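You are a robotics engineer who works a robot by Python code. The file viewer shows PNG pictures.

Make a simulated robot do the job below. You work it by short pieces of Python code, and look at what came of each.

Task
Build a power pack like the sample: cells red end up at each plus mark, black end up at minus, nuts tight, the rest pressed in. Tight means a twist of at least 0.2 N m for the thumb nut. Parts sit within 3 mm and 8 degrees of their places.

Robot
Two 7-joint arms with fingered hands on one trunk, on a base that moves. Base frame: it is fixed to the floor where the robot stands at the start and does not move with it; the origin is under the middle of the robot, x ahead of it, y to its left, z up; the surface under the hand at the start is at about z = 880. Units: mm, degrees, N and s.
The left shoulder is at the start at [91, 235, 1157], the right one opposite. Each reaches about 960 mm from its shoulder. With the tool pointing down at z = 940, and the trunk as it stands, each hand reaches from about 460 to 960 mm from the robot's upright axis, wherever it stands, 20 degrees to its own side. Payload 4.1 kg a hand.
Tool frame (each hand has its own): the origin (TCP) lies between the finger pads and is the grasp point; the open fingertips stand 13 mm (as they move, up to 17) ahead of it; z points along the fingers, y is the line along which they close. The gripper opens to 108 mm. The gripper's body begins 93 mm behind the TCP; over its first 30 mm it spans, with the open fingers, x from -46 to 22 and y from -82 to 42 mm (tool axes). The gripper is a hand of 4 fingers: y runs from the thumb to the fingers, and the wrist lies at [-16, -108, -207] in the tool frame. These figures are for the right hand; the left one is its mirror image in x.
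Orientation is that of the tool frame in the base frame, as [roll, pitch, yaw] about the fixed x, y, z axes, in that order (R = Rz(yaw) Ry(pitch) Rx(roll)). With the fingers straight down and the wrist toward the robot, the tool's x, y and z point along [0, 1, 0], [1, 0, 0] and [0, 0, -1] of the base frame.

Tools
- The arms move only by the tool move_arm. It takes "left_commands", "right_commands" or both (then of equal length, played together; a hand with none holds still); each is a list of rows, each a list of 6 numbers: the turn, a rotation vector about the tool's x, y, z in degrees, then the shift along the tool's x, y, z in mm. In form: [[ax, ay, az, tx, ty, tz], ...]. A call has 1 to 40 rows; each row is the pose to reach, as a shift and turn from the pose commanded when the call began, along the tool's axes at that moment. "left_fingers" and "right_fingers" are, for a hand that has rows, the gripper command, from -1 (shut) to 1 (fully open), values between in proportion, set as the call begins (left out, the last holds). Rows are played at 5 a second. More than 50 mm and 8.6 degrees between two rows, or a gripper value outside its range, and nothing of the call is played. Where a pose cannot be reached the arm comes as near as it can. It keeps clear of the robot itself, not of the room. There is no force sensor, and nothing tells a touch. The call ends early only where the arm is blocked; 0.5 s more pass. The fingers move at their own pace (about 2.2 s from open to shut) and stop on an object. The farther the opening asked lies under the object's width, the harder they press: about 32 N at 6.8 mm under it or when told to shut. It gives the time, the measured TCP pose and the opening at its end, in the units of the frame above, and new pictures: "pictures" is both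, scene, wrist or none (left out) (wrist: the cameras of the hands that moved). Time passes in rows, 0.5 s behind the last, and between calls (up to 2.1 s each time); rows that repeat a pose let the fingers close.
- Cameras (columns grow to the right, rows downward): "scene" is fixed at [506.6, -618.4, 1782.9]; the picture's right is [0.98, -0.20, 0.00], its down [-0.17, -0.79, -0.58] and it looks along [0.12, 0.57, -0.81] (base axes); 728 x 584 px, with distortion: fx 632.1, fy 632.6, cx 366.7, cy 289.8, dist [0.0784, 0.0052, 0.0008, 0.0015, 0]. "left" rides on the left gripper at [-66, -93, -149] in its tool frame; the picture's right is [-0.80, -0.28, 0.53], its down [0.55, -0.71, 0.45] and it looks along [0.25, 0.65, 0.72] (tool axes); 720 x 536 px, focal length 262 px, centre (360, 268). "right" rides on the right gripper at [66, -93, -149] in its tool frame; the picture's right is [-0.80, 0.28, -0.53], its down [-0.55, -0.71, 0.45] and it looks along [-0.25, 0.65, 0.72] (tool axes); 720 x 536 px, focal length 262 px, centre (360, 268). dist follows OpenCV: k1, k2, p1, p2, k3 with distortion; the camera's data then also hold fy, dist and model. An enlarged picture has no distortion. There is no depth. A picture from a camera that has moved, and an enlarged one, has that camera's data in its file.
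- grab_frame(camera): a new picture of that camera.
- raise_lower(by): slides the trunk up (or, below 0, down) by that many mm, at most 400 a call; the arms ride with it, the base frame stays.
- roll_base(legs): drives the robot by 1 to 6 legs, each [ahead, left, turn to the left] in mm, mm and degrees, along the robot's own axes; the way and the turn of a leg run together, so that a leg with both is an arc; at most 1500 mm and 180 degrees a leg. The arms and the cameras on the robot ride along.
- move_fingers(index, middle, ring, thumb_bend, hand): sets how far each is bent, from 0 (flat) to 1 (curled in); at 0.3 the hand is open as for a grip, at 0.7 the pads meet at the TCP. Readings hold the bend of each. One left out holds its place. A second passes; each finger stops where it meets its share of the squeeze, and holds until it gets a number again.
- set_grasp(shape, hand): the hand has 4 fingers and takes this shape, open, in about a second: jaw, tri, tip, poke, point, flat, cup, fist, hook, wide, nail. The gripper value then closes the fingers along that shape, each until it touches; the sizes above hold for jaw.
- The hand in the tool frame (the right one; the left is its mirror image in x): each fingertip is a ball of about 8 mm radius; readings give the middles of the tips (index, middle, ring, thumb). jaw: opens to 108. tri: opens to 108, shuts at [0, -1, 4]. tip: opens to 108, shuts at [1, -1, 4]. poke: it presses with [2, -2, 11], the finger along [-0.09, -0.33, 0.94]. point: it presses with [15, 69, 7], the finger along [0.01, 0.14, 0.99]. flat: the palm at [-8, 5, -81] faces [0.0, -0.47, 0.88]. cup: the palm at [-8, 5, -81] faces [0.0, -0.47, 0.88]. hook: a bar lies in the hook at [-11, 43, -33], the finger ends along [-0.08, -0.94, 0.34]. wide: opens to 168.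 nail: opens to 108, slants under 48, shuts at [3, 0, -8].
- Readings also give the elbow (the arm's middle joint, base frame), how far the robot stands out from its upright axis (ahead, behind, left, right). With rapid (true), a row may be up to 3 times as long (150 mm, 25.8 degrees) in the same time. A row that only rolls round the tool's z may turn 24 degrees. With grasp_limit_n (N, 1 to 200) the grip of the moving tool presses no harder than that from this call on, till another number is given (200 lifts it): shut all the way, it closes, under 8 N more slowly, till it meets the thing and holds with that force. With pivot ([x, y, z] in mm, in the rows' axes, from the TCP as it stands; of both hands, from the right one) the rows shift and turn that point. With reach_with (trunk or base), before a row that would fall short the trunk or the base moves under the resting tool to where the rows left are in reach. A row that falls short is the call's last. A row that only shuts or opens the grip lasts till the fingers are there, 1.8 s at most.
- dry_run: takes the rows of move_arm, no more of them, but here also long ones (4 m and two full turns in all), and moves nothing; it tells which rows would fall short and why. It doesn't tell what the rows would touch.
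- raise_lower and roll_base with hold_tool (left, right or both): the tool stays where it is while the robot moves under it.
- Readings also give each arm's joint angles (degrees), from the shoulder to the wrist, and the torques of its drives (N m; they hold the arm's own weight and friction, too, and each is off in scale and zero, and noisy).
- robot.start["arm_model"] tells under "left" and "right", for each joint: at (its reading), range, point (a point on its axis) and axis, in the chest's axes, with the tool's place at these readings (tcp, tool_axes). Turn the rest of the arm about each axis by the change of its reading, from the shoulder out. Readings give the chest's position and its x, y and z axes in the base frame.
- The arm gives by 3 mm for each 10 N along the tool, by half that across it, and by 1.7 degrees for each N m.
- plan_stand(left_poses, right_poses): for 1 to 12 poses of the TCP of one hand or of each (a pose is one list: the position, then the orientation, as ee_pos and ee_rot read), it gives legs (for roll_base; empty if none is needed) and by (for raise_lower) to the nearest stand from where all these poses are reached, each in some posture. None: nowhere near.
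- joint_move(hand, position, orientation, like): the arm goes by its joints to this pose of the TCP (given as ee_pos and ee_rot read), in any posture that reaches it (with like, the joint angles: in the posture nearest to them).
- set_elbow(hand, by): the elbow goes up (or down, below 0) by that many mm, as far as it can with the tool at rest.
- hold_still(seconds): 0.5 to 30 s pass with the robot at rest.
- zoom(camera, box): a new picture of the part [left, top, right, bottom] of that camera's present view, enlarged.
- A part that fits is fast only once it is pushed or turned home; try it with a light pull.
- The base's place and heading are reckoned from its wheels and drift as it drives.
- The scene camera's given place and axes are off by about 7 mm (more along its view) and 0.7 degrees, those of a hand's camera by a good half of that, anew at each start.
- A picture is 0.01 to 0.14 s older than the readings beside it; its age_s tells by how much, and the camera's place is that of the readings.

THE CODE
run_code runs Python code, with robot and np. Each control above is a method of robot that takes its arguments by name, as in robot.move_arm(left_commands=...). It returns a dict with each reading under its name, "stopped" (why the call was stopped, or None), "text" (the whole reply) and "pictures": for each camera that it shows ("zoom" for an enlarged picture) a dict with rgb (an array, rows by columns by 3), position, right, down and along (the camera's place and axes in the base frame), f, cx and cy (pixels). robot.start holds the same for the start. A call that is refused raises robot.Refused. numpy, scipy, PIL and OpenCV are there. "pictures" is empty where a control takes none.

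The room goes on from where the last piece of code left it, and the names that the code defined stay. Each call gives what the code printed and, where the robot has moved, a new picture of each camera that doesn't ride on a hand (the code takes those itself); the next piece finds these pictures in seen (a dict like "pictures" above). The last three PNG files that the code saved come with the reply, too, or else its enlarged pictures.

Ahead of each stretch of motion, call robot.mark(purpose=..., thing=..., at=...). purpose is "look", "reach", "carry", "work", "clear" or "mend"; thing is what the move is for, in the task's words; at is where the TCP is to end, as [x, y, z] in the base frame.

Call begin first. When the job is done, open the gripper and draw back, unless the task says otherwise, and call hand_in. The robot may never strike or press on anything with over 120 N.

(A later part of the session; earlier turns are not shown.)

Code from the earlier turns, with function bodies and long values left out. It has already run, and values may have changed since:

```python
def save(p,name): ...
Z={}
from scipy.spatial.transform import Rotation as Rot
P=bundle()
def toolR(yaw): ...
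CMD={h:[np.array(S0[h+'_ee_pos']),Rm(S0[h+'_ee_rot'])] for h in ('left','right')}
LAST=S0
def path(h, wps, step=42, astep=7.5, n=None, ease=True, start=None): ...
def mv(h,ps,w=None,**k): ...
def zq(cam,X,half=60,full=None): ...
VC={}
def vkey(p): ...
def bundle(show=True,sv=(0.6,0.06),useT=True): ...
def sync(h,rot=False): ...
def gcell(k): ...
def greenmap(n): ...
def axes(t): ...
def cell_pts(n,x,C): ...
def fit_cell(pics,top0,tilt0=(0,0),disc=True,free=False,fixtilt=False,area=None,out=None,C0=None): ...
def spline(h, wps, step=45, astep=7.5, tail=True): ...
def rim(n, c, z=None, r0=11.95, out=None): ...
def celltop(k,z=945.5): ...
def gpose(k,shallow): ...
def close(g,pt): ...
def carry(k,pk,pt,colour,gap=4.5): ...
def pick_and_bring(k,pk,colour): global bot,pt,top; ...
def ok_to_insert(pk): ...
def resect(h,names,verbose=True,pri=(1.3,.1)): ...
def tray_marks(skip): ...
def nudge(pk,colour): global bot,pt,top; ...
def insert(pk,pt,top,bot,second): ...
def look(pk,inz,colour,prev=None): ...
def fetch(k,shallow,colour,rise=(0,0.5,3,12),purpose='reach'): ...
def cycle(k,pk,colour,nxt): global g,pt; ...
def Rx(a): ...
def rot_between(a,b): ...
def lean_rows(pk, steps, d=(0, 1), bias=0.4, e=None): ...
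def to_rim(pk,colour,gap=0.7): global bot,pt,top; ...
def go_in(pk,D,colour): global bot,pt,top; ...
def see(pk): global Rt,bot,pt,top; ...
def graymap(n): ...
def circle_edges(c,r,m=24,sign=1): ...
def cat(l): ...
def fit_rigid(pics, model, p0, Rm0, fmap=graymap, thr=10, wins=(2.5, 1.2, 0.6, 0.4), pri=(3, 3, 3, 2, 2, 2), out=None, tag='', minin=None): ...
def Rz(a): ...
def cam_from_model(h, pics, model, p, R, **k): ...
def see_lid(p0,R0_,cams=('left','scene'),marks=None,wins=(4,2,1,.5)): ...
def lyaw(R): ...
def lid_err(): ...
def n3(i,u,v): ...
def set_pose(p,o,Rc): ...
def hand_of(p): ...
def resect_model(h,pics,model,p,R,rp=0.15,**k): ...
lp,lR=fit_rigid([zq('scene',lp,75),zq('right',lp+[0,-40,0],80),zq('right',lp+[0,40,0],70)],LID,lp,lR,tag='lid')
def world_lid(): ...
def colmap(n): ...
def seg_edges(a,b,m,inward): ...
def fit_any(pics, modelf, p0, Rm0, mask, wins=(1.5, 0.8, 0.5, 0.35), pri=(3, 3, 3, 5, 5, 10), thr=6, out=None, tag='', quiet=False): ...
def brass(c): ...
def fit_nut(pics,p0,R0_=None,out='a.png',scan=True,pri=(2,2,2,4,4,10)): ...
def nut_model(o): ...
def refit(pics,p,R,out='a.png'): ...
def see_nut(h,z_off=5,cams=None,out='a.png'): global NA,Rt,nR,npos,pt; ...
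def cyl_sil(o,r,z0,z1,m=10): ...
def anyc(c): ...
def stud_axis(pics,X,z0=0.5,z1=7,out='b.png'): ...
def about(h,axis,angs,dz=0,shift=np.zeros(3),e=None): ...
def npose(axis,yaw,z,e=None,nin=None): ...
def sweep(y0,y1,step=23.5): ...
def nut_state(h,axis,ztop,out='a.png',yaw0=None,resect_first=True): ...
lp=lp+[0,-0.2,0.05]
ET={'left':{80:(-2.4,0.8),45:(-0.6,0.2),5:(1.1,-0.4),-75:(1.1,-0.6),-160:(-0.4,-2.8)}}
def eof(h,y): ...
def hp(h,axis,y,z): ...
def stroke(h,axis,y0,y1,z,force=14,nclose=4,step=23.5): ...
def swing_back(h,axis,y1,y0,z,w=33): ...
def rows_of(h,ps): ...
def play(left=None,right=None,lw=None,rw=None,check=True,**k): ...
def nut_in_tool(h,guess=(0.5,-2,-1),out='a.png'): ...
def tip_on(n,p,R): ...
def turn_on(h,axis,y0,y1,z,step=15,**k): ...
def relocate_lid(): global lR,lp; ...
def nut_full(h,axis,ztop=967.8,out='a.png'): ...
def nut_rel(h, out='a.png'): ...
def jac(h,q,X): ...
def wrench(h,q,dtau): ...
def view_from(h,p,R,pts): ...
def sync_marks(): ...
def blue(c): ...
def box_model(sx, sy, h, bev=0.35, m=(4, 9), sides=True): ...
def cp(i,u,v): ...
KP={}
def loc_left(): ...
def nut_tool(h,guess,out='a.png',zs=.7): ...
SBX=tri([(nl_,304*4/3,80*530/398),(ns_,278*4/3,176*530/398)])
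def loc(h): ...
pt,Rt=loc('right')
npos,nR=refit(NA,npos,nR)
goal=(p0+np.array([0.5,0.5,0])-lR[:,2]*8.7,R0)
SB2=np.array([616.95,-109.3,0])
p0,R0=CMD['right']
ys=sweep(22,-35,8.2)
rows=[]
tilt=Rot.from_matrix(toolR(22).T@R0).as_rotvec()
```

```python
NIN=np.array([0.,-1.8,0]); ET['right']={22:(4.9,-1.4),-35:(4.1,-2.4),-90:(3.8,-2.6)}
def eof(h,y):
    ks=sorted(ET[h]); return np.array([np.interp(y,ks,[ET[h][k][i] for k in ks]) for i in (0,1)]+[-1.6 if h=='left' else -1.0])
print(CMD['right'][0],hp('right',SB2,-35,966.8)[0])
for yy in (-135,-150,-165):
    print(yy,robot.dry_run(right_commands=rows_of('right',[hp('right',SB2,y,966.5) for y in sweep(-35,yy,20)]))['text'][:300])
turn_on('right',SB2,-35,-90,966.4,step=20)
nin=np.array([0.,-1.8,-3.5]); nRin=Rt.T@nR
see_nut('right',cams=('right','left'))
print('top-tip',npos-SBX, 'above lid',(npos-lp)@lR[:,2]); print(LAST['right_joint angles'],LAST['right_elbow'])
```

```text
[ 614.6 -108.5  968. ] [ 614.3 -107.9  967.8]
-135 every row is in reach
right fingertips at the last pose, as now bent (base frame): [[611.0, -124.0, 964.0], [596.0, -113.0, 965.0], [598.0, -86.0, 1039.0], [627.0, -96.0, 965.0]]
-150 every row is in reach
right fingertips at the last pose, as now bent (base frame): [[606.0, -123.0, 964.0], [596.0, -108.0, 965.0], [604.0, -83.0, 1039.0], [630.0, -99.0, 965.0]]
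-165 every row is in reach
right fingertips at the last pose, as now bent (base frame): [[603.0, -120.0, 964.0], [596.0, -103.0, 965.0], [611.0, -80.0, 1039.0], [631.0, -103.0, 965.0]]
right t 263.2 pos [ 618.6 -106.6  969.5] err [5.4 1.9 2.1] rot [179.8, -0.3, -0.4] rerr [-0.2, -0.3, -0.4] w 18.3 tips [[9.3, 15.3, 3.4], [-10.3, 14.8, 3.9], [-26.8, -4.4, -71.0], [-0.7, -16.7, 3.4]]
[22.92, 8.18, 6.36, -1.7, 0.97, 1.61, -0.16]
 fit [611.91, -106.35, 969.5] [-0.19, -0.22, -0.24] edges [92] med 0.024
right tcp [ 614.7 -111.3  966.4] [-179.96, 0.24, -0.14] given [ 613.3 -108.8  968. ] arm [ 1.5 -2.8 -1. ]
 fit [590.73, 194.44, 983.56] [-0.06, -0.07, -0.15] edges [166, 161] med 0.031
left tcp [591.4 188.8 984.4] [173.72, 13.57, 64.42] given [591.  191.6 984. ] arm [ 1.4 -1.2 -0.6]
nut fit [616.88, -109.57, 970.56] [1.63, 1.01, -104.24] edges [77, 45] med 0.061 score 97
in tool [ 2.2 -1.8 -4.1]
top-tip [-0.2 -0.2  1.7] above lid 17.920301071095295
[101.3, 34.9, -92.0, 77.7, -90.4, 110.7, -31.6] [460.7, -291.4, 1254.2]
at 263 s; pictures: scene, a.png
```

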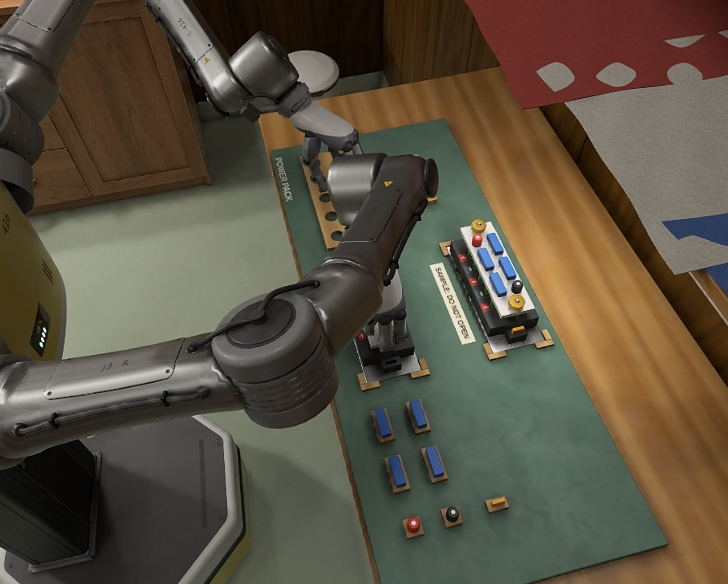

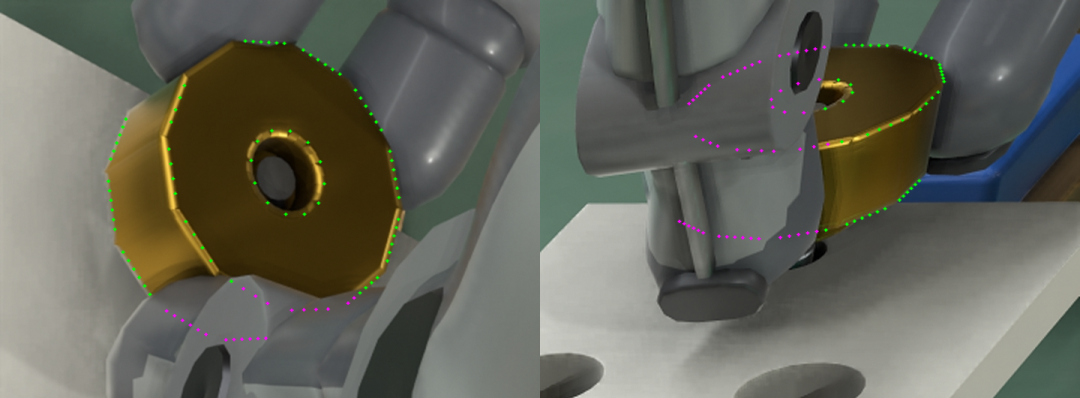

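```python
ET['right']={22:(4.9,-1.4),-35:(4.1,-2.4),-90:(1.5,-2.8),-150:(0.0,-1.8)}
NIN=np.array([-0.6,-1.8,0])
turn_on('right',SB2,-90,-150,966.3,step=20)
print(LAST['right_joint angles'],LAST['right_elbow'])
save(robot.grab_frame(camera='right')['pictures']['right'],'b.png')
print(nut_tool('right',[1,-1.8,-4]))
try: loc('right')
except Exception as e: print(e)
```

```text
right t 264.5 pos [ 617.  -106.3  968.4] err [1.9 1.6 1.1] rot [179.9, -0.1, -60.7] rerr [-0.14, 0.04, -0.7] w 17.7 tips [[10.0, 13.5, 4.0], [-10.3, 14.8, 3.9], [-26.8, -4.4, -71.0], [-0.1, -18.0, 2.5]]
[24.88, 9.61, 4.98, -4.21, 0.61, 0.92, 0.03]
[105.8, 29.9, -115.1, 56.4, -47.5, 107.8, 5.7] [459.8, -254.7, 1261.8]
nut in tool [ 0.7 -0.6 -1.2] score 56
[ 0.7 -0.6 -1.2]
 fit [615.56, -101.13, 968.82] [-0.56, -0.37, -0.03] edges [138, 73] med 0.024
right tcp [ 614.1 -109.2  966.4] [179.96, 0.68, -60.44] given [ 614.8 -105.2  967.6] arm [-0.9 -1.3 -0.9]
at 264 s; pictures: scene, b.png, a.png
```

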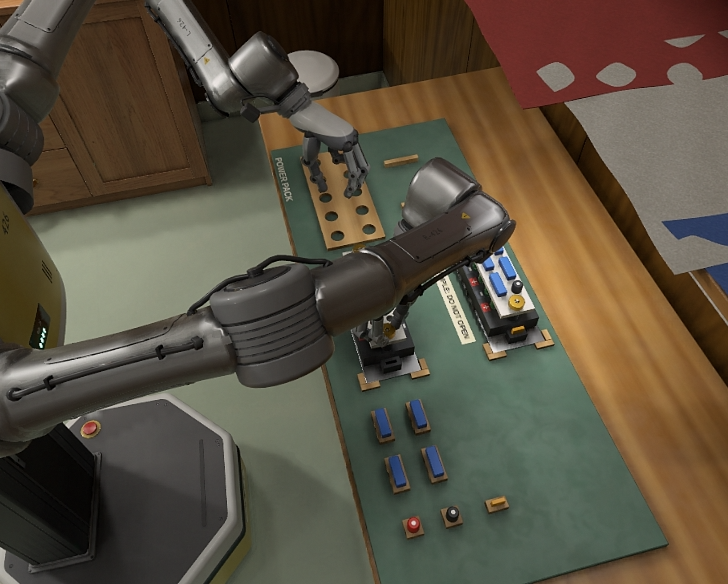

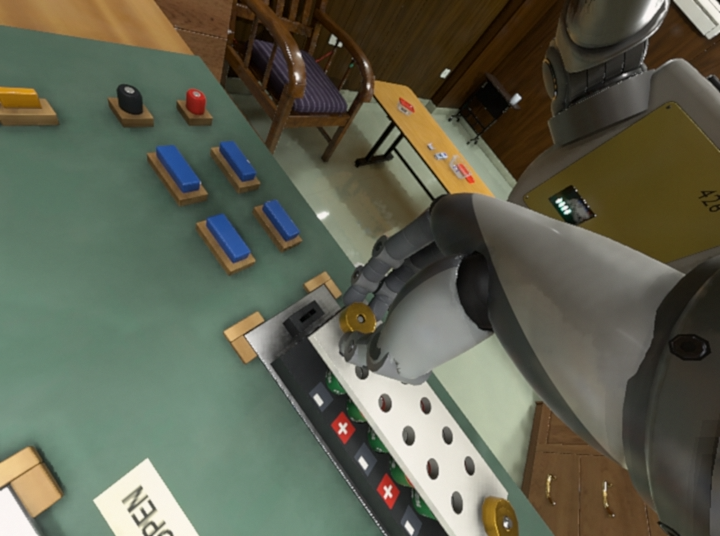

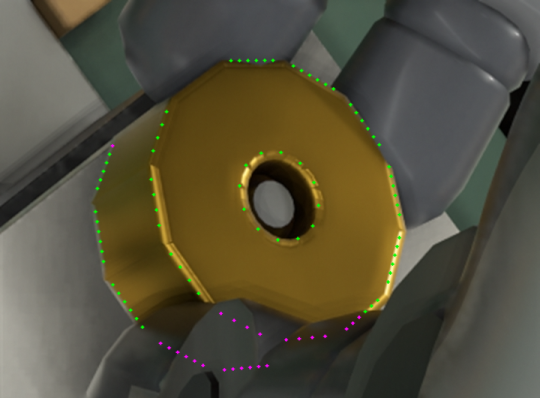

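```python
ET['right'][-150]=(-0.9,-1.4)
nut_state('right',SB2,970.3)
V150={'sock':zq('right',np.array([618,-135,916.]),40),'k1':zq('right',KP['k1'] if isinstance(KP,dict) else KP[0],40),'k2':zq('right',KP['k2'] if isinstance(KP,dict) else KP[1],40)}
print(V150,KP)
save(Z[V150['sock']],'b.png'); save(Z[V150['k2']],'c.png')
```

```text
fit [615.51, -101.1, 968.71] [-0.54, -0.37, -0.02] edges [133, 88] med 0.021
right tcp [ 614.2 -109.3  966.5] [179.94, 0.66, -60.44] given [ 614.8 -105.2  967.6] arm [-0.9 -1.4 -0.8]
nut top [615.86, -109.58, 968.71] phase 16.5 stud tip above nut -1.4
Traceback (most recent call last):
  File "code124", line 3, in <module>
    V150={'sock':zq('right',np.array([618,-135,916.]),40),'k1':zq('right',KP['k1'] if isinstance(KP,dict) else KP[0],40),'k2':zq('right',KP['k2'] if isinstance(KP,dict) else KP[1],40)}
                                                               ~~^^^^^^^^^^^^^^^^^^^^^^^^^^^^^^^^^^^^^^^^^^^^^^^^^^^^^^^
  File "code14", line 16, in zq
    p=full or robot.grab_frame(camera=cam)['pictures'][cam]; p['cam']=cam; u,v=proj(p,X); H,W=p['rgb'].shape[:2]
                                                                               ~~~~^^^^^
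  File "code15", line 12, in proj
    o,Rc=campose(p,cal,vc); q=(np.asarray(X,float)-o)@Rc
                               ~~~~~~~~~~^^^^^^^^^
ValueError: setting an array element with a sequence. The requested array has an inhomogeneous shape after 2 dimensions. The detected shape was (2, 3) + inhomogeneous part.
at 264 s; pictures: a.png
```

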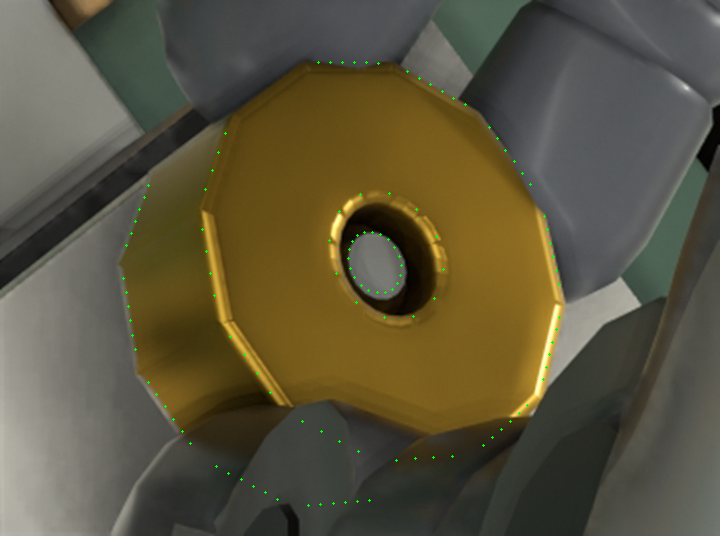

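```python
print(KP)
V150={'sock':zq('right',np.array([618,-135,916.]),40),'k1':zq('right',KP['k1'][0],40),'k2':zq('right',KP['k2'][0],40),'k3':zq('right',KP['k3'][0],40),'k4':zq('right',KP['k4'][0],40),'red':zq('right',P['dRed']-[0,0,8],30),'blk':zq('right',P['dBlk']-[0,0,8],30),'fu':zq('right',P['fu']-[0,0,5],40)}
print(V150)
save(Z[V150['sock']],'b.png'); save(Z[V150['k2']],'c.png'); save(Z[V150['fu']],'a.png')
```

```text
{'k1': (array([ 584.7, -228.5,  912.6]), array([[ 1. , -0.1,  0. ],
       [ 0.1,  1. , -0. ],
       [-0. ,  0. ,  1. ]])), 'k2': (array([ 639.6, -225. ,  912.7]), array([[ 1. , -0.1,  0. ],
       [ 0.1,  1. , -0. ],
       [-0. ,  0. ,  1. ]])), 'k3': (array([ 589.5, -303.5,  912.4]), array([[ 1. , -0.1,  0. ],
       [ 0.1,  1. ,  0. ],
       [-0. ,  0. ,  1. ]])), 'k4': (array([ 644.6, -299.9,  911.5]), array([[ 1. , -0.1,  0. ],
       [ 0.1,  1. ,  0. ],
       [-0. , -0. ,  1. ]]))}
{'sock': 'z1227', 'k1': 'z1228', 'k2': 'z1229', 'k3': 'z1230', 'k4': 'z1231', 'red': 'z1232', 'blk': 'z1233', 'fu': 'z1234'}
at 264 s; pictures: b.png, c.png, a.png
```

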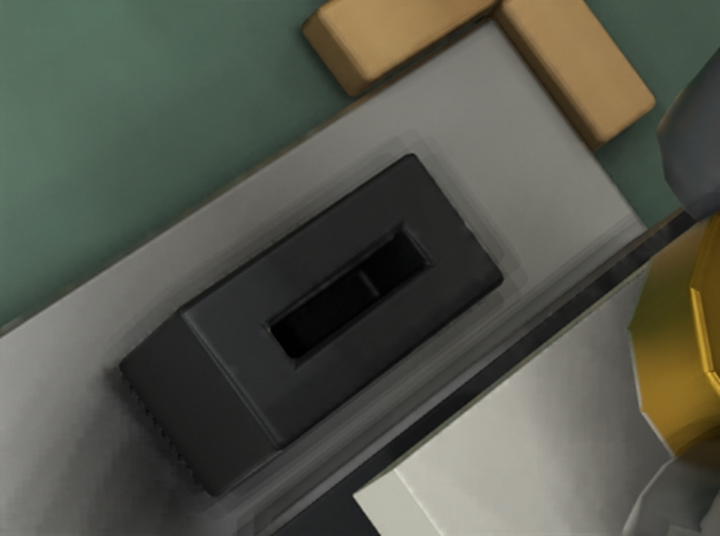

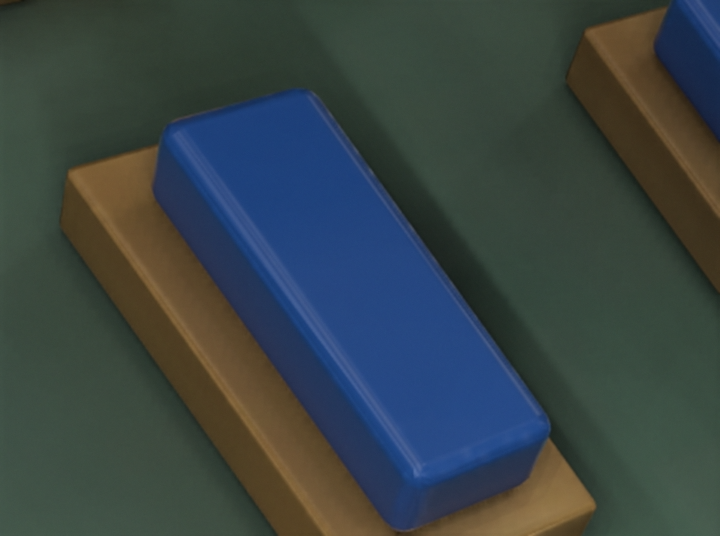

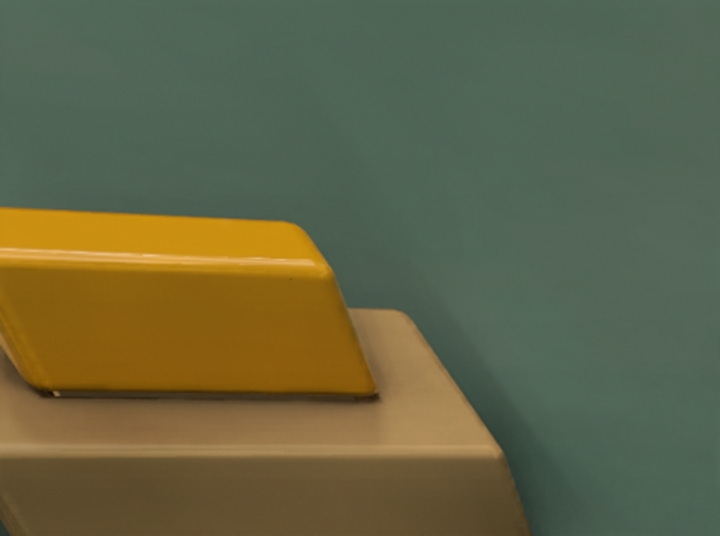

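```python
ET['right'][33]=(5.2,-1.1); ET['right'][-165]=(-1.1,-1.0)
NIN=np.array([0.,-1.8,0])
swing_back('right',SB2,-150,33,967.6)
print(LAST['right_joint angles'],LAST['right_elbow'])
_=nut_state('right',SB2,970.3)
save(Z[zq('left',np.r_[SB2[:2],963],25)],'b.png')
```

```text
right t 267.2 pos [ 616.3 -107.2  970.6] err [3. 0. 2.] rot [180.0, 0.2, 122.8] rerr [-0.17, -0.11, -0.2] w 33.0 tips [[9.9, 23.6, 4.6], [-8.8, 24.1, 5.0], [-26.3, -8.3, -59.6], [-1.8, -25.0, 2.7]]
[108.4, 61.3, -108.1, 103.1, -90.5, 35.0, -144.8] [371.6, -438.8, 1311.2]
 fit [620.33, -108.89, 970.45] [-0.11, -0.07, -0.09] edges [145, 142] med 0.034
right tcp [ 618.6 -108.5  967.2] [179.95, 0.25, 123.0] given [ 619.4 -108.7  968.8] arm [ 5.3 -1.3 -1.4]
nut top [618.9, -109.37, 967.42] phase 18.2 stud tip above nut -0.8
at 267 s; pictures: scene, a.png, b.png
```

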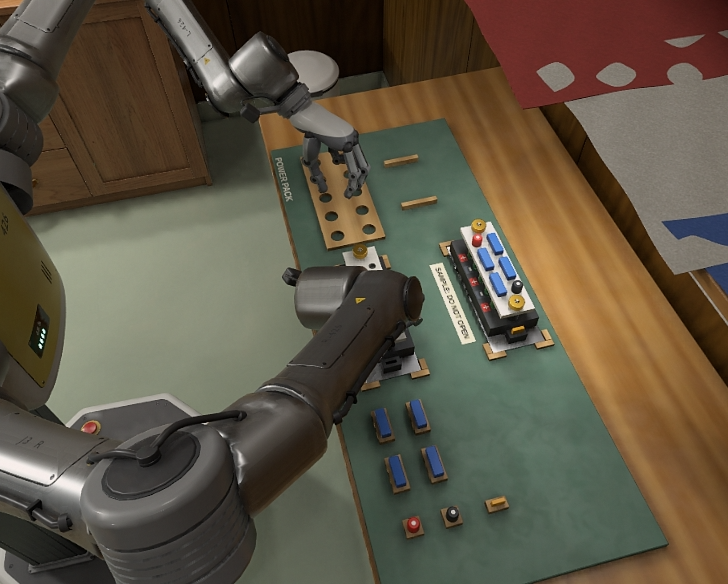

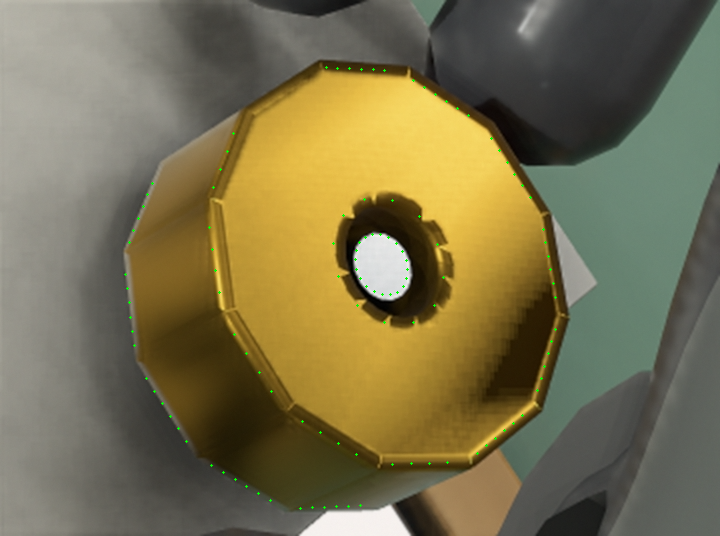

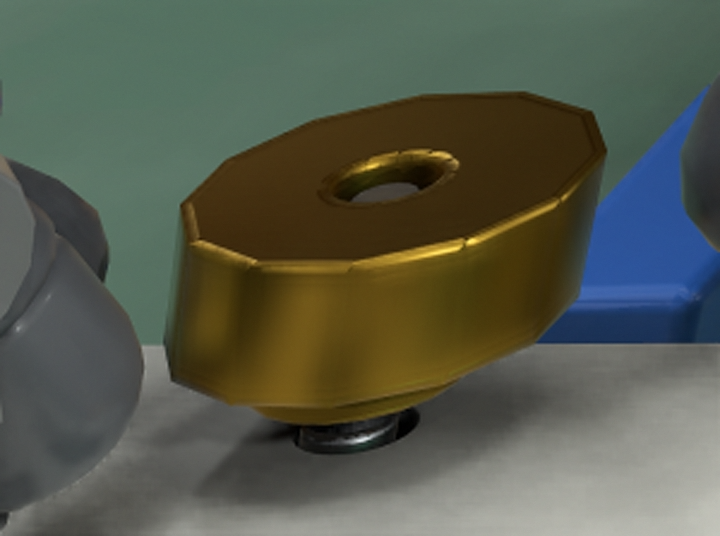

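```python
ET['right'][33]=(5.3,-1.3); ET['right'][48]=(5.5,-0.8)
stroke('right',SB2,33,-158,968.0,force=14)
print(nut_tool('right',[0,-1.8,-2]))
swing_back('right',SB2,-158,45,967.4)
print(LAST['right_joint angles'],LAST['right_elbow'])
nin=np.array([0.,-1.8,-2]); nRin=Rt.T@nR
def nut2(out='a.png',ztop=969):
    global pt,Rt,npos,nR
    pt,Rt=loc('right'); loc('left'); X=np.r_[SB2[:2],ztop]
    pics=[zq('right',X-[0,0,4],32),zq('left',X-[0,0,6],25)]
    best=max((fit_any(pics,nut_model,X,lR@Rz(a),brass,quiet=True,wins=(1.3,.7,.4),pri=(.7,.7,1.5,.2,.2,10)) for a in range(0,30,6)),key=lambda t:t[2])
    npos,nR,s=fit_any(pics,nut_model,best[0],best[1],brass,wins=(.5,.35),pri=(.7,.7,1.5,.2,.2,10),out=out,quiet=True)
    print('nut',npos.round(2).tolist(),'phase',round(Rot.from_matrix(nR).as_euler('xyz',degrees=True)[2]%30,1),'tip',[tip_on(n,npos,nR) for n in pics],'above lid',round(float((npos-lp)@lR[:,2]),2),'in tool',Rt.T@(npos-pt))
nut2(ztop=969.8)
```

```text
right t 271.1 pos [ 620.8 -108.8  969.4] err [ 4.5 -0.   1.4] rot [179.9, 0.1, -68.2] rerr [0.06, 0.13, -0.2] w 15.0 tips [[10.5, 13.6, 3.9], [-8.7, 17.2, 4.1], [-27.1, -4.9, -70.8], [-0.1, -16.7, 4.0]]
[104.8, 30.4, -115.5, 54.9, -43.8, 107.6, 11.2] [462.0, -263.9, 1256.4] [26.3, 7.85, 6.57, -4.7, 1.6, 0.53, -0.14]
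nut in tool [-2.6  1.   2.1] score 44
[-2.6  1.   2.1]
right t 275.1 pos [ 615.1 -107.4  969.1] err [ 2.3 -0.3  0.7] rot [179.8, 0.2, 135.1] rerr [0.0, -0.28, 0.1] w 34.2 tips [[9.3, 24.4, 4.1], [-10.0, 25.0, 3.9], [-26.7, -8.3, -59.9], [-2.3, -24.8, 2.9]]
[102.9, 63.2, -104.2, 100.6, -77.9, 33.0, -170.3] [370.0, -457.4, 1286.9]
 fit [619.7, -110.52, 971.08] [-0.27, 0.03, -0.2] edges [144, 134] med 0.004
right tcp [ 617.7 -108.1  966.5] [179.66, 0.23, 135.29] given [ 618.7 -109.4  968.8] arm [ 4.9 -1.  -1.9]
 fit [591.25, 190.22, 984.04] [-0.09, -0.0, -0.23] edges [161, 173] med 0.031
left tcp [590.9 187.6 984.2] [173.72, 13.5, 64.51] given [591.  188.9 984.1] arm [ 0.9 -2.4 -0.8]
nut [616.93, -109.25, 969.88] phase 7.4 tip [-0.8, -0.85] above lid 17.24 in tool [-0.3 -1.3 -3.4]
at 275 s; pictures: scene, a.png
```

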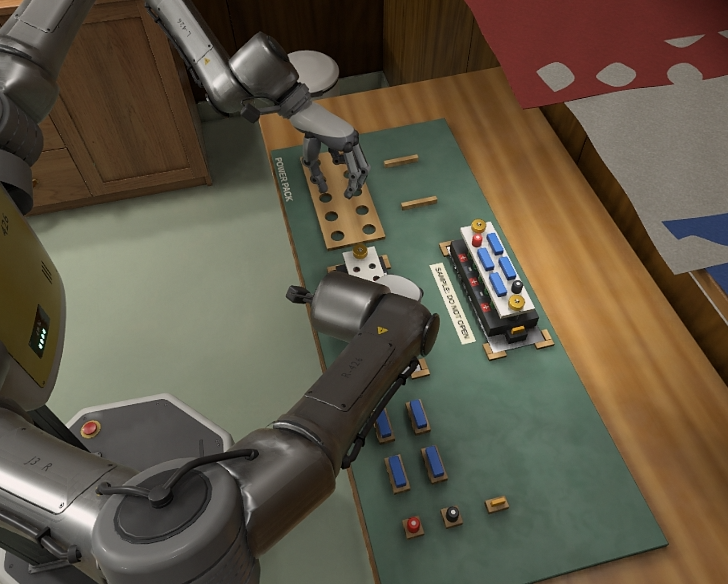

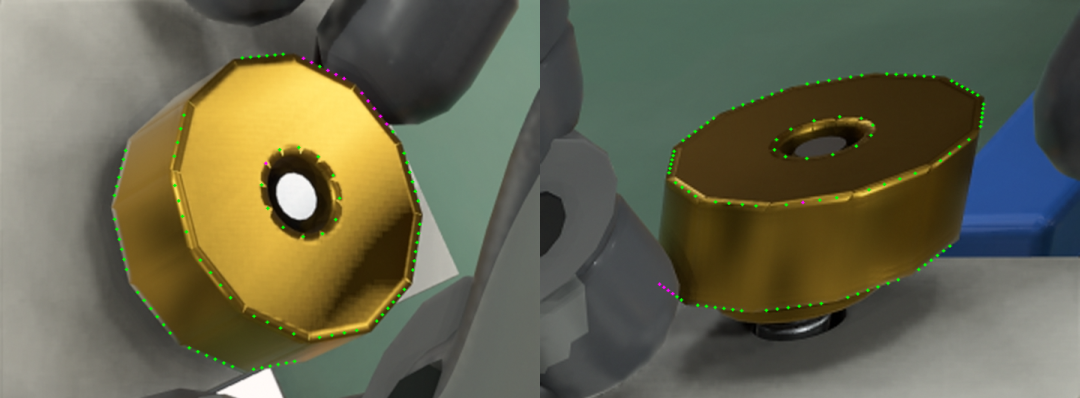

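```python
ET['right'][45]=(5.0,-1.0); ET['right'].pop(48)
stroke('right',SB2,45,-158,968.0,force=14)
pt,Rt=loc('right'); print('axis in tool',Rt.T@(np.r_[SB2[:2],969]-pt))
swing_back('right',SB2,-158,42,967.2)
print(LAST['right_joint angles'],LAST['right_elbow'])
nut2(ztop=969.3)
```

```text
right t 279.0 pos [ 618.5 -108.9  968.3] err [ 2.2 -0.1  0.4] rot [-179.9, -0.4, -68.5] rerr [-0.33, -0.24, -0.5] w 17.2 tips [[9.5, 14.1, 4.0], [-9.5, 17.9, 3.6], [-26.4, -3.7, -70.1], [-0.6, -17.6, 3.1]]
[104.4, 30.7, -114.0, 55.0, -44.9, 107.8, 12.2] [462.6, -266.2, 1256.8] [26.35, 6.88, 7.16, -3.95, 2.13, 0.71, -0.19]
 fit [617.58, -104.45, 968.11] [-0.59, -0.27, -0.19] edges [168, 88] med 0.032
right tcp [ 616.  -110.7  966.4] [-179.9, 0.55, -68.3] given [ 616.8 -107.6  967.3] arm [-0.3 -1.9 -1.5]
axis in tool [-1.  -1.4 -2.6]
right t 283.1 pos [ 616.1 -107.9  969.9] err [ 2.9 -0.9  1.7] rot [-179.7, 0.2, 131.9] rerr [-0.35, 0.09, -0.1] w 35.1 tips [[9.9, 23.6, 4.1], [-9.0, 24.3, 4.2], [-27.9, -7.6, -60.2], [-2.0, -24.6, 3.2]]
[104.5, 62.8, -105.6, 101.1, -80.8, 33.3, -164.0] [373.4, -450.5, 1294.2]
 fit [619.71, -108.57, 970.0] [-0.21, 0.04, -0.22] edges [144, 138] med 0.003
right tcp [ 617.7 -108.5  966.8] [-179.96, 0.23, 132.1] given [ 618.7 -108.5  968.4] arm [ 4.5 -1.5 -1.4]
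 fit [590.93, 191.08, 983.88] [-0.1, -0.02, -0.22] edges [160, 166] med 0.031
left tcp [590.6 188.2 984.2] [173.71, 13.53, 64.5] given [590.8 189.7 984. ] arm [ 0.6 -1.8 -0.8]
nut [616.86, -109.24, 969.32] phase 15.9 tip [-0.15, -0.25] above lid 16.68 in tool [ 0.  -1.1 -2.5]
at 283 s; pictures: scene, a.png
```

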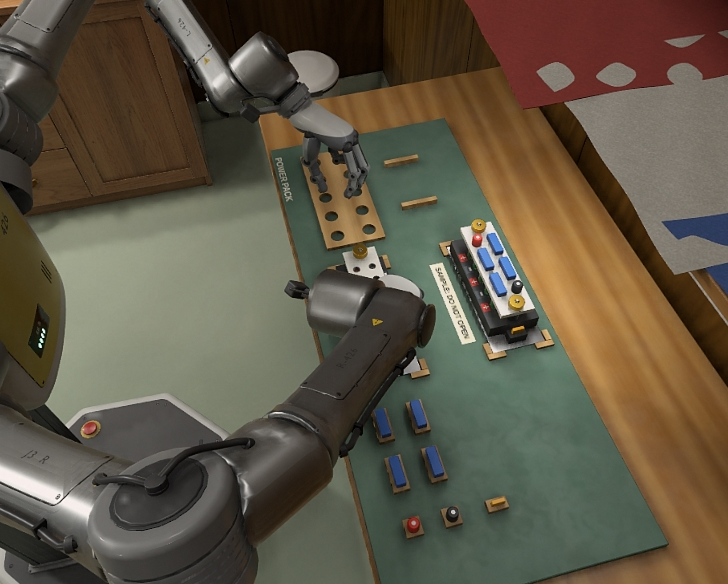

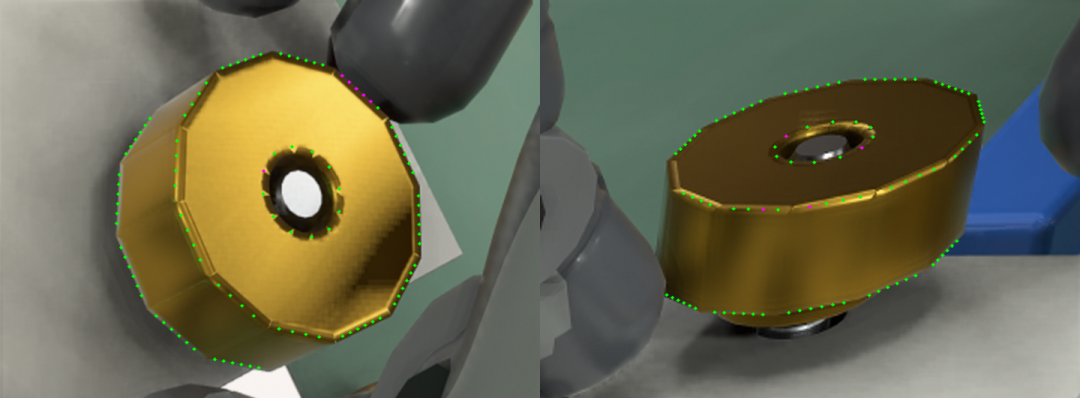

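```python
ET['right'][45]=(4.7,-1.3); ET['right'][-165]=(-0.4,-1.7); ET['right'][-150]=(-0.3,-1.8)
for z in (967.6,967.2,966.9):
    stroke('right',SB2,42,-158,z,force=14)
    swing_back('right',SB2,-158,42,z-0.5)
print(LAST['right_joint angles'],LAST['right_elbow'])
nut2(ztop=967.7)
```

```text
right t 287.2 pos [ 619.4 -109.6  968. ] err [ 3.8 -1.4  0.5] rot [-179.7, -0.4, -68.3] rerr [-0.26, -0.43, -0.3] w 17.4 tips [[8.4, 14.1, 4.1], [-10.0, 17.3, 3.3], [-26.4, -3.2, -70.9], [-0.4, -16.0, 3.1]]
[104.6, 30.7, -114.5, 55.5, -44.7, 107.2, 12.2] [461.4, -267.2, 1258.5] [24.31, 7.19, 5.95, -3.07, 1.76, 1.13, -0.13]
right t 290.9 pos [ 615.9 -106.5  966.9] err [ 2.5  0.3 -1.2] rot [-180.0, 0.2, 131.9] rerr [-0.15, -0.13, -0.1] w 35.1 tips [[10.4, 24.6, 3.7], [-9.9, 24.0, 3.7], [-27.2, -7.0, -60.0], [-2.0, -25.5, 2.8]]
right t 294.8 pos [ 616.8 -107.9  967.5] err [1.2 0.3 0.4] rot [179.8, -0.1, -68.6] rerr [-0.17, 0.15, -0.6] w 17.6 tips [[10.4, 13.3, 4.0], [-10.8, 15.0, 4.0], [-27.3, -4.5, -70.4], [-0.1, -18.0, 3.7]]
[103.4, 31.0, -111.9, 55.2, -46.4, 108.6, 13.1] [462.9, -268.5, 1253.2] [25.09, 5.24, 7.38, -1.8, 2.69, 0.99, -0.28]
right t 298.9 pos [ 615.7 -105.5  968.4] err [2.3 1.3 0.7] rot [179.7, 0.3, 132.1] rerr [-0.02, -0.42, 0.1] w 34.0 tips [[9.1, 24.6, 3.2], [-9.1, 24.0, 3.8], [-26.8, -8.5, -60.4], [-2.8, -24.7, 3.9]]
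right t 302.9 pos [ 618.8 -109.4  967.5] err [ 3.2 -1.2  0.7] rot [179.7, -0.1, -68.9] rerr [-0.2, 0.24, -0.9] w 16.0 tips [[9.9, 13.6, 3.5], [-9.1, 15.6, 4.0], [-27.2, -3.9, -71.4], [0.0, -17.7, 2.1]]
[103.1, 30.8, -111.6, 54.6, -46.5, 108.9, 13.3] [464.3, -267.1, 1248.7] [26.99, 6.02, 7.36, -3.79, 2.36, 0.55, -0.17]
right t 307.5 pos [ 616.5 -107.9  968.5] err [ 3.1 -1.1  1.1] rot [179.7, -0.2, 131.8] rerr [0.35, -0.09, -0.2] w 33.7 tips [[9.4, 24.0, 4.1], [-9.5, 23.7, 4.0], [-27.7, -8.2, -60.0], [-2.3, -24.3, 3.0]]
[102.8, 63.2, -103.6, 101.2, -81.9, 33.7, -163.6] [373.9, -460.8, 1286.8]
 fit [617.64, -113.83, 965.05] [-0.26, 0.08, -0.19] edges [144, 134] med 0.003
right tcp [ 617.7 -108.7  965.3] [179.57, -0.22, 131.97] given [ 617.7 -111.3  965.1] arm [ 4.3 -1.9 -2.1]
 fit [591.06, 190.73, 983.77] [-0.09, -0.03, -0.22] edges [160, 153] med 0.033
left tcp [590.6 188.4 984.2] [173.74, 13.54, 64.5] given [590.8 189.6 984. ] arm [ 0.6 -1.6 -0.8]
nut [616.84, -109.26, 967.72] phase 21.8 tip [1.5, 1.4] above lid 15.07 in tool [ 0.2 -1.  -2.5]
at 308 s; pictures: scene, a.png
```

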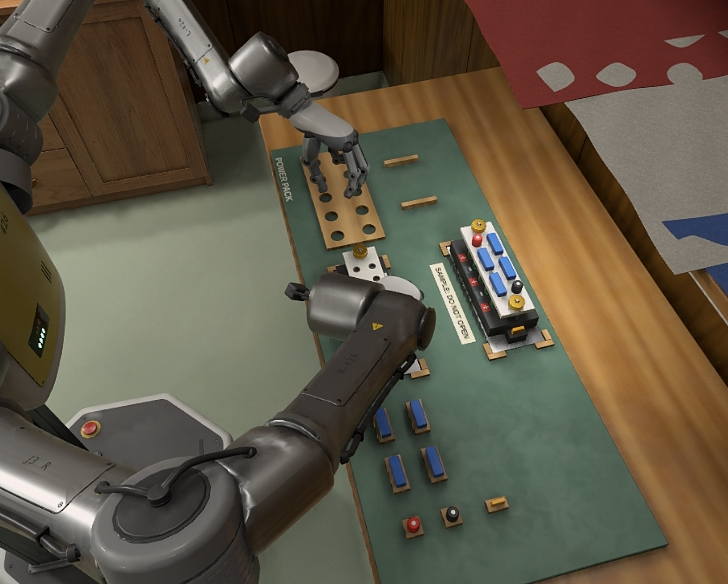

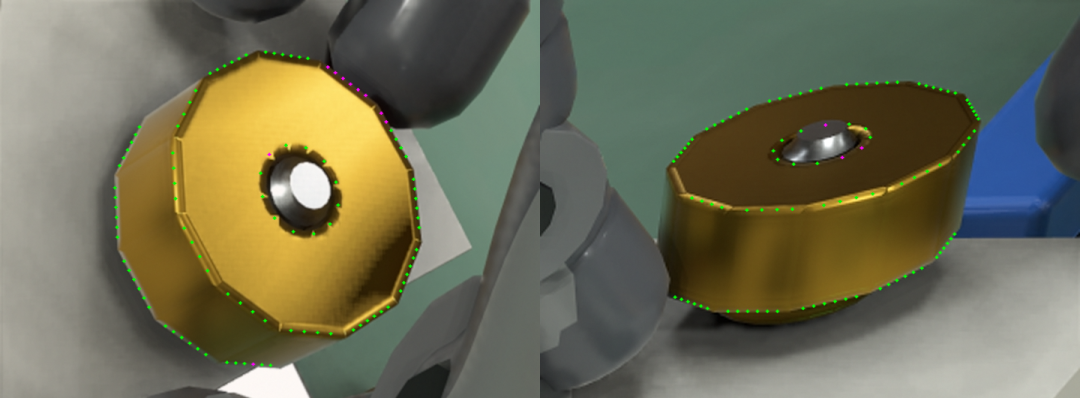

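```python
NIN=np.array([0.,-1.5,0])
stroke('right',SB2,42,-158,967.1,force=20)
swing_back('right',SB2,-158,20,966.6)
print(LAST['right_joint angles'],LAST['right_elbow'],LAST['right_joint torques'])
nut2(ztop=967.2)
```

```text
right t 311.4 pos [ 618.6 -109.2  967.1] err [ 2.7 -1.1  0.1] rot [179.8, -0.8, -68.1] rerr [-0.82, -0.11, -0.1] w 15.8 tips [[9.5, 13.6, 3.4], [-8.2, 16.0, 3.9], [-27.0, -4.0, -70.2], [-0.1, -17.5, 2.0]]
[104.1, 30.5, -113.4, 55.2, -45.8, 108.2, 12.5] [459.6, -265.5, 1251.7] [26.08, 7.36, 7.03, -2.91, 2.32, 1.18, -0.07]
right t 315.1 pos [ 616.9 -108.1  966.6] err [ 3.4 -0.7 -1. ] rot [179.8, 0.3, 110.1] rerr [-0.21, -0.29, 0.1] w 35.3 tips [[8.3, 25.1, 4.1], [-8.6, 24.1, 5.1], [-26.7, -8.5, -59.8], [-1.6, -25.3, 3.1]]
[111.4, 58.7, -109.0, 105.6, -101.6, 41.4, -120.8] [381.9, -419.7, 1329.4] [20.5, 4.53, 8.14, -3.78, 0.4, -0.5, 0.03]
 fit [618.41, -110.38, 965.94] [-0.08, -0.03, -0.17] edges [141, 148] med 0.033
right tcp [ 619.2 -109.7  964.2] [179.82, 0.39, 110.19] given [ 618.8 -110.   965.1] arm [ 5.7 -2.3 -3.4]
 fit [591.43, 190.57, 983.73] [-0.1, -0.03, -0.22] edges [160, 150] med 0.033
left tcp [590.8 188.2 984.3] [173.75, 13.53, 64.52] given [591.1 189.4 984. ] arm [ 0.8 -1.8 -0.7]
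nut [616.9, -109.4, 967.07] phase 5.0 tip [2.05, 1.95] above lid 14.43 in tool [ 1.  -2.  -2.9]
at 315 s; pictures: scene, a.png
```

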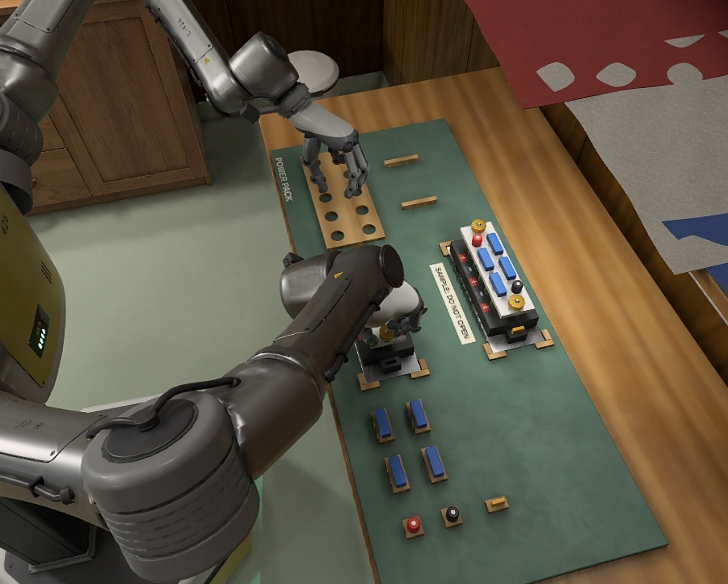

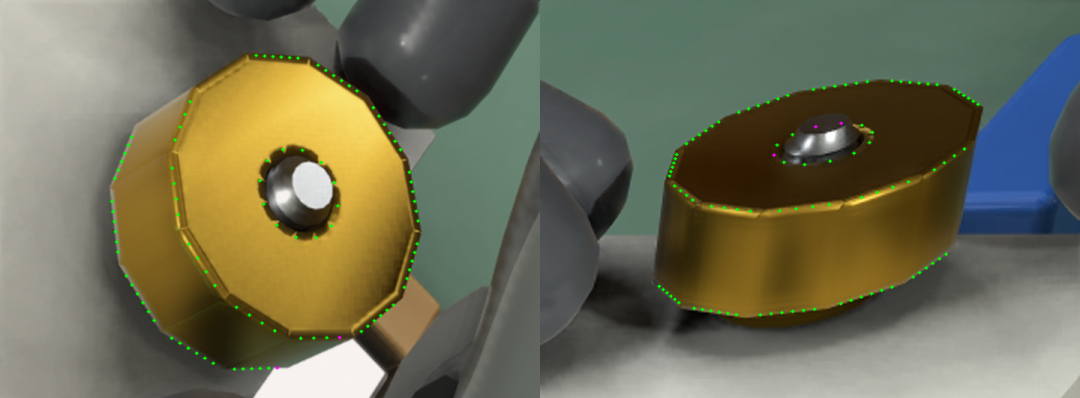

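```python
ET['right'][22]=(5.4,-2.0); ET['right'].pop(33)
NIN=np.array([0.,-1.7,0])
stroke('right',SB2,20,-45,967.8,force=200,nclose=4,step=14)
nut2(ztop=967.0)
```

```text
right t 317.6 pos [ 616.4 -106.4  967.7] err [ 1.9  1.6 -0.4] rot [-179.9, -0.5, 44.5] rerr [0.42, -0.28, -0.5] w 13.7 tips [[9.2, 14.2, 4.3], [-10.4, 15.9, 3.8], [-26.9, -4.5, -71.0], [-0.5, -14.1, 2.7]]
[116.6, 41.3, -110.9, 96.7, -94.6, 78.8, -59.0] [417.1, -307.5, 1343.4] [21.77, 9.4, 4.33, -4.34, -0.15, 2.21, -0.2]
 fit [613.75, -108.79, 967.37] [-0.21, -0.27, -0.23] edges [72, 123] med 0.029
right tcp [ 617.6 -109.7  965.4] [-179.59, -0.19, 44.72] given [ 615.7 -109.2  966.4] arm [ 3.1 -1.7 -2.7]
 fit [594.19, 191.96, 985.33] [-0.11, -0.11, -0.27] edges [158, 155] med 0.032
left tcp [591.  189.4 984. ] [173.77, 13.58, 64.52] given [592.6 190.7 984.7] arm [ 1.  -0.6 -1. ]
nut [616.99, -109.69, 966.48] phase 4.2 tip [1.95, 0.35] above lid 13.83 in tool [-0.5 -0.5 -1.1]
at 318 s; pictures: scene, a.png
```

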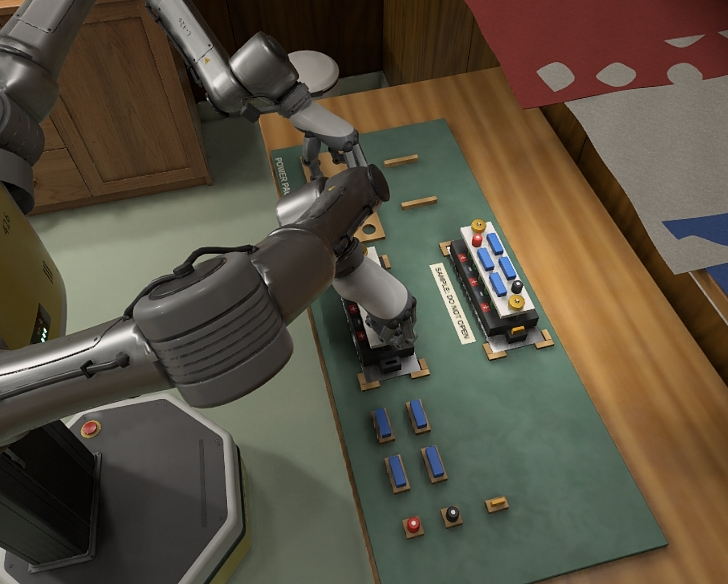

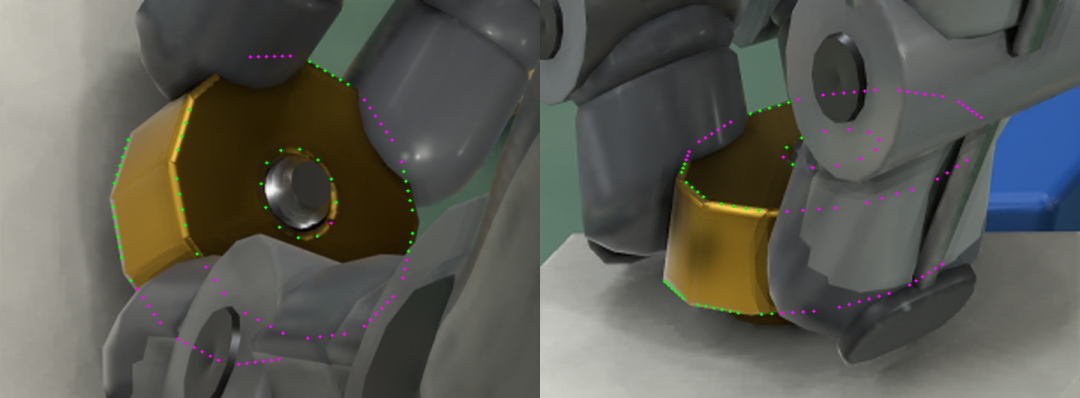

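```python
def ph_only(tag=''):
    p=robot.grab_frame(camera='right')['pictures']['right']; p['cam']='right'; VC[vkey(p)]=np.zeros(6); pt_,Rt_=hand_of(p); yaw=Rot.from_matrix(Rt_).as_euler('xyz',degrees=True)[2]
    X=pt_+Rt_@np.array([-0.4,-0.7,-1.2]); n=zq('right',X-[0,0,3],32)
    best=max((fit_any([n],nut_model,X+Rt_@np.array([dx,0,0.]),Rz(yaw+a),brass,quiet=True,wins=(1.6,.9,.5),pri=(2,2,.3,.3,.3,10)) for a in range(0,30,6) for dx in (-1,1.5)),key=lambda t:t[2])
    p,R,s=fit_any([n],nut_model,best[0],best[1],brass,wins=(.5,.35),pri=(2,2,.3,.3,.3,10),quiet=True,out='a.png')
    ph=Rot.from_matrix(R).as_euler('xyz',degrees=True)[2]
    print(tag,'nut in tool',Rt_.T@(p-pt_),'phase to hand',round((ph-yaw)%30,1),'phase',round(ph%30,1),'tip',tip_on(n,p,R),'score',round(s))
ph_only('before')
turn_on('right',SB2,-45,-67,967.5,step=12)
ph_only('after'); print(LAST['right_joint angles'])
```

```text
before nut in tool [ 0.9 -2.5 -4.7] phase to hand 17.9 phase 2.4 tip 1.45 score 36
right t 318.7 pos [ 618.5 -105.7  968.3] err [ 3.5  2.5 -0.2] rot [-180.0, -0.4, 22.5] rerr [0.15, -0.37, -0.5] w 13.1 tips [[9.2, 14.2, 4.3], [-10.4, 15.9, 3.8], [-27.0, -4.2, -71.0], [-0.5, -14.1, 2.7]]
[23.53, 9.64, 4.7, -3.26, 0.51, 2.34, -0.19]
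after nut in tool [-0.5 -0.9 -1.3] phase to hand 20.0 phase 12.4 tip 1.95 score 31
[115.3, 36.5, -111.3, 87.8, -85.6, 88.5, -46.1]
at 319 s; pictures: scene, a.png
```

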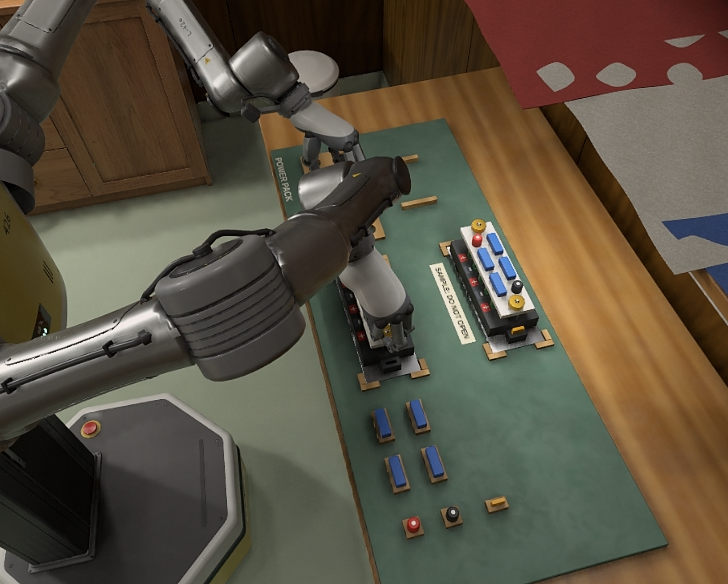

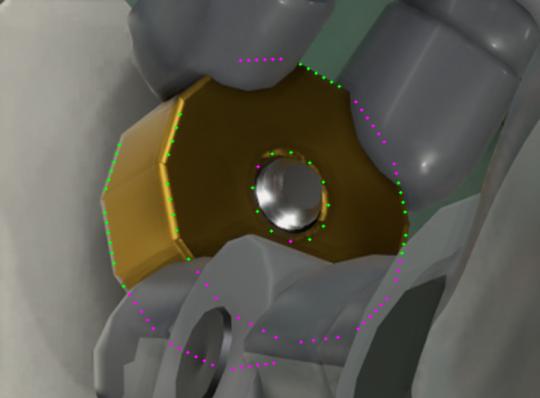

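```python
turn_on('right',SB2,-67,-92,967.4,step=12)
ph_only('after'); print(LAST['right_joint angles'])
```

```text
right t 319.8 pos [ 619.4 -107.1  968. ] err [ 3.9  1.1 -0.4] rot [-179.9, -0.1, -2.6] rerr [0.1, -0.1, -0.6] w 13.0 tips [[9.2, 14.2, 4.3], [-9.0, 14.8, 2.6], [-27.0, -4.2, -71.0], [-0.5, -14.1, 2.7]]
[23.76, 8.83, 4.21, -3.37, 0.5, 2.22, -0.1]
after nut in tool [-1.1  0.3  1. ] phase to hand 20.0 phase 17.5 tip 2.25 score 35
[112.6, 32.7, -111.8, 76.7, -75.1, 97.8, -32.4]
at 320 s; pictures: scene, a.png
```

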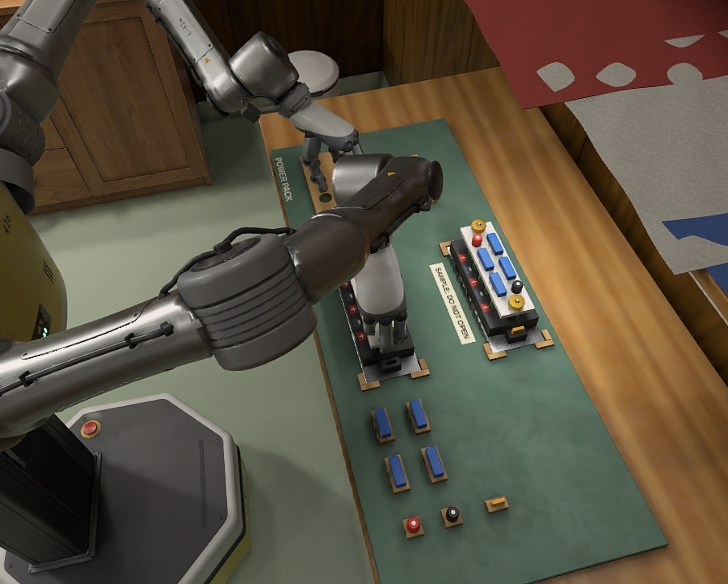

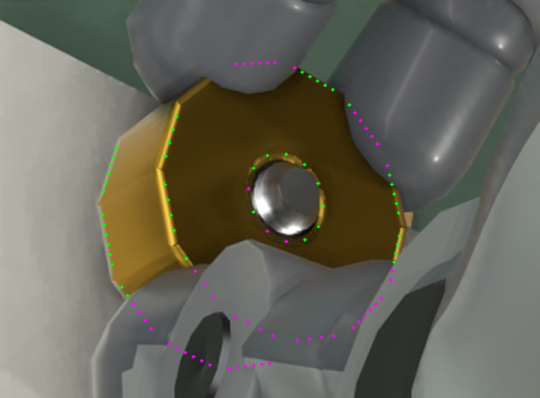

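```python
turn_on('right',SB2,-92,-117,967.3,step=12)
ph_only('after'); print(LAST['right_joint angles'])
```

```text
right t 320.9 pos [ 620.  -108.9  967. ] err [ 4.5 -0.4 -1.3] rot [-179.9, -0.3, -27.3] rerr [-0.05, -0.31, -0.3] w 13.3 tips [[9.2, 14.2, 4.3], [-10.0, 14.9, 2.9], [-27.0, -4.2, -71.0], [-0.5, -14.1, 2.7]]
[24.06, 8.84, 4.72, -3.17, 1.19, 2.24, -0.06]
after nut in tool [-0.2 -1.2 -1.2] phase to hand 20.3 phase 23.1 tip 1.95 score 33
[109.8, 30.2, -113.3, 66.5, -64.0, 104.0, -17.3]
at 321 s; pictures: scene, a.png
```

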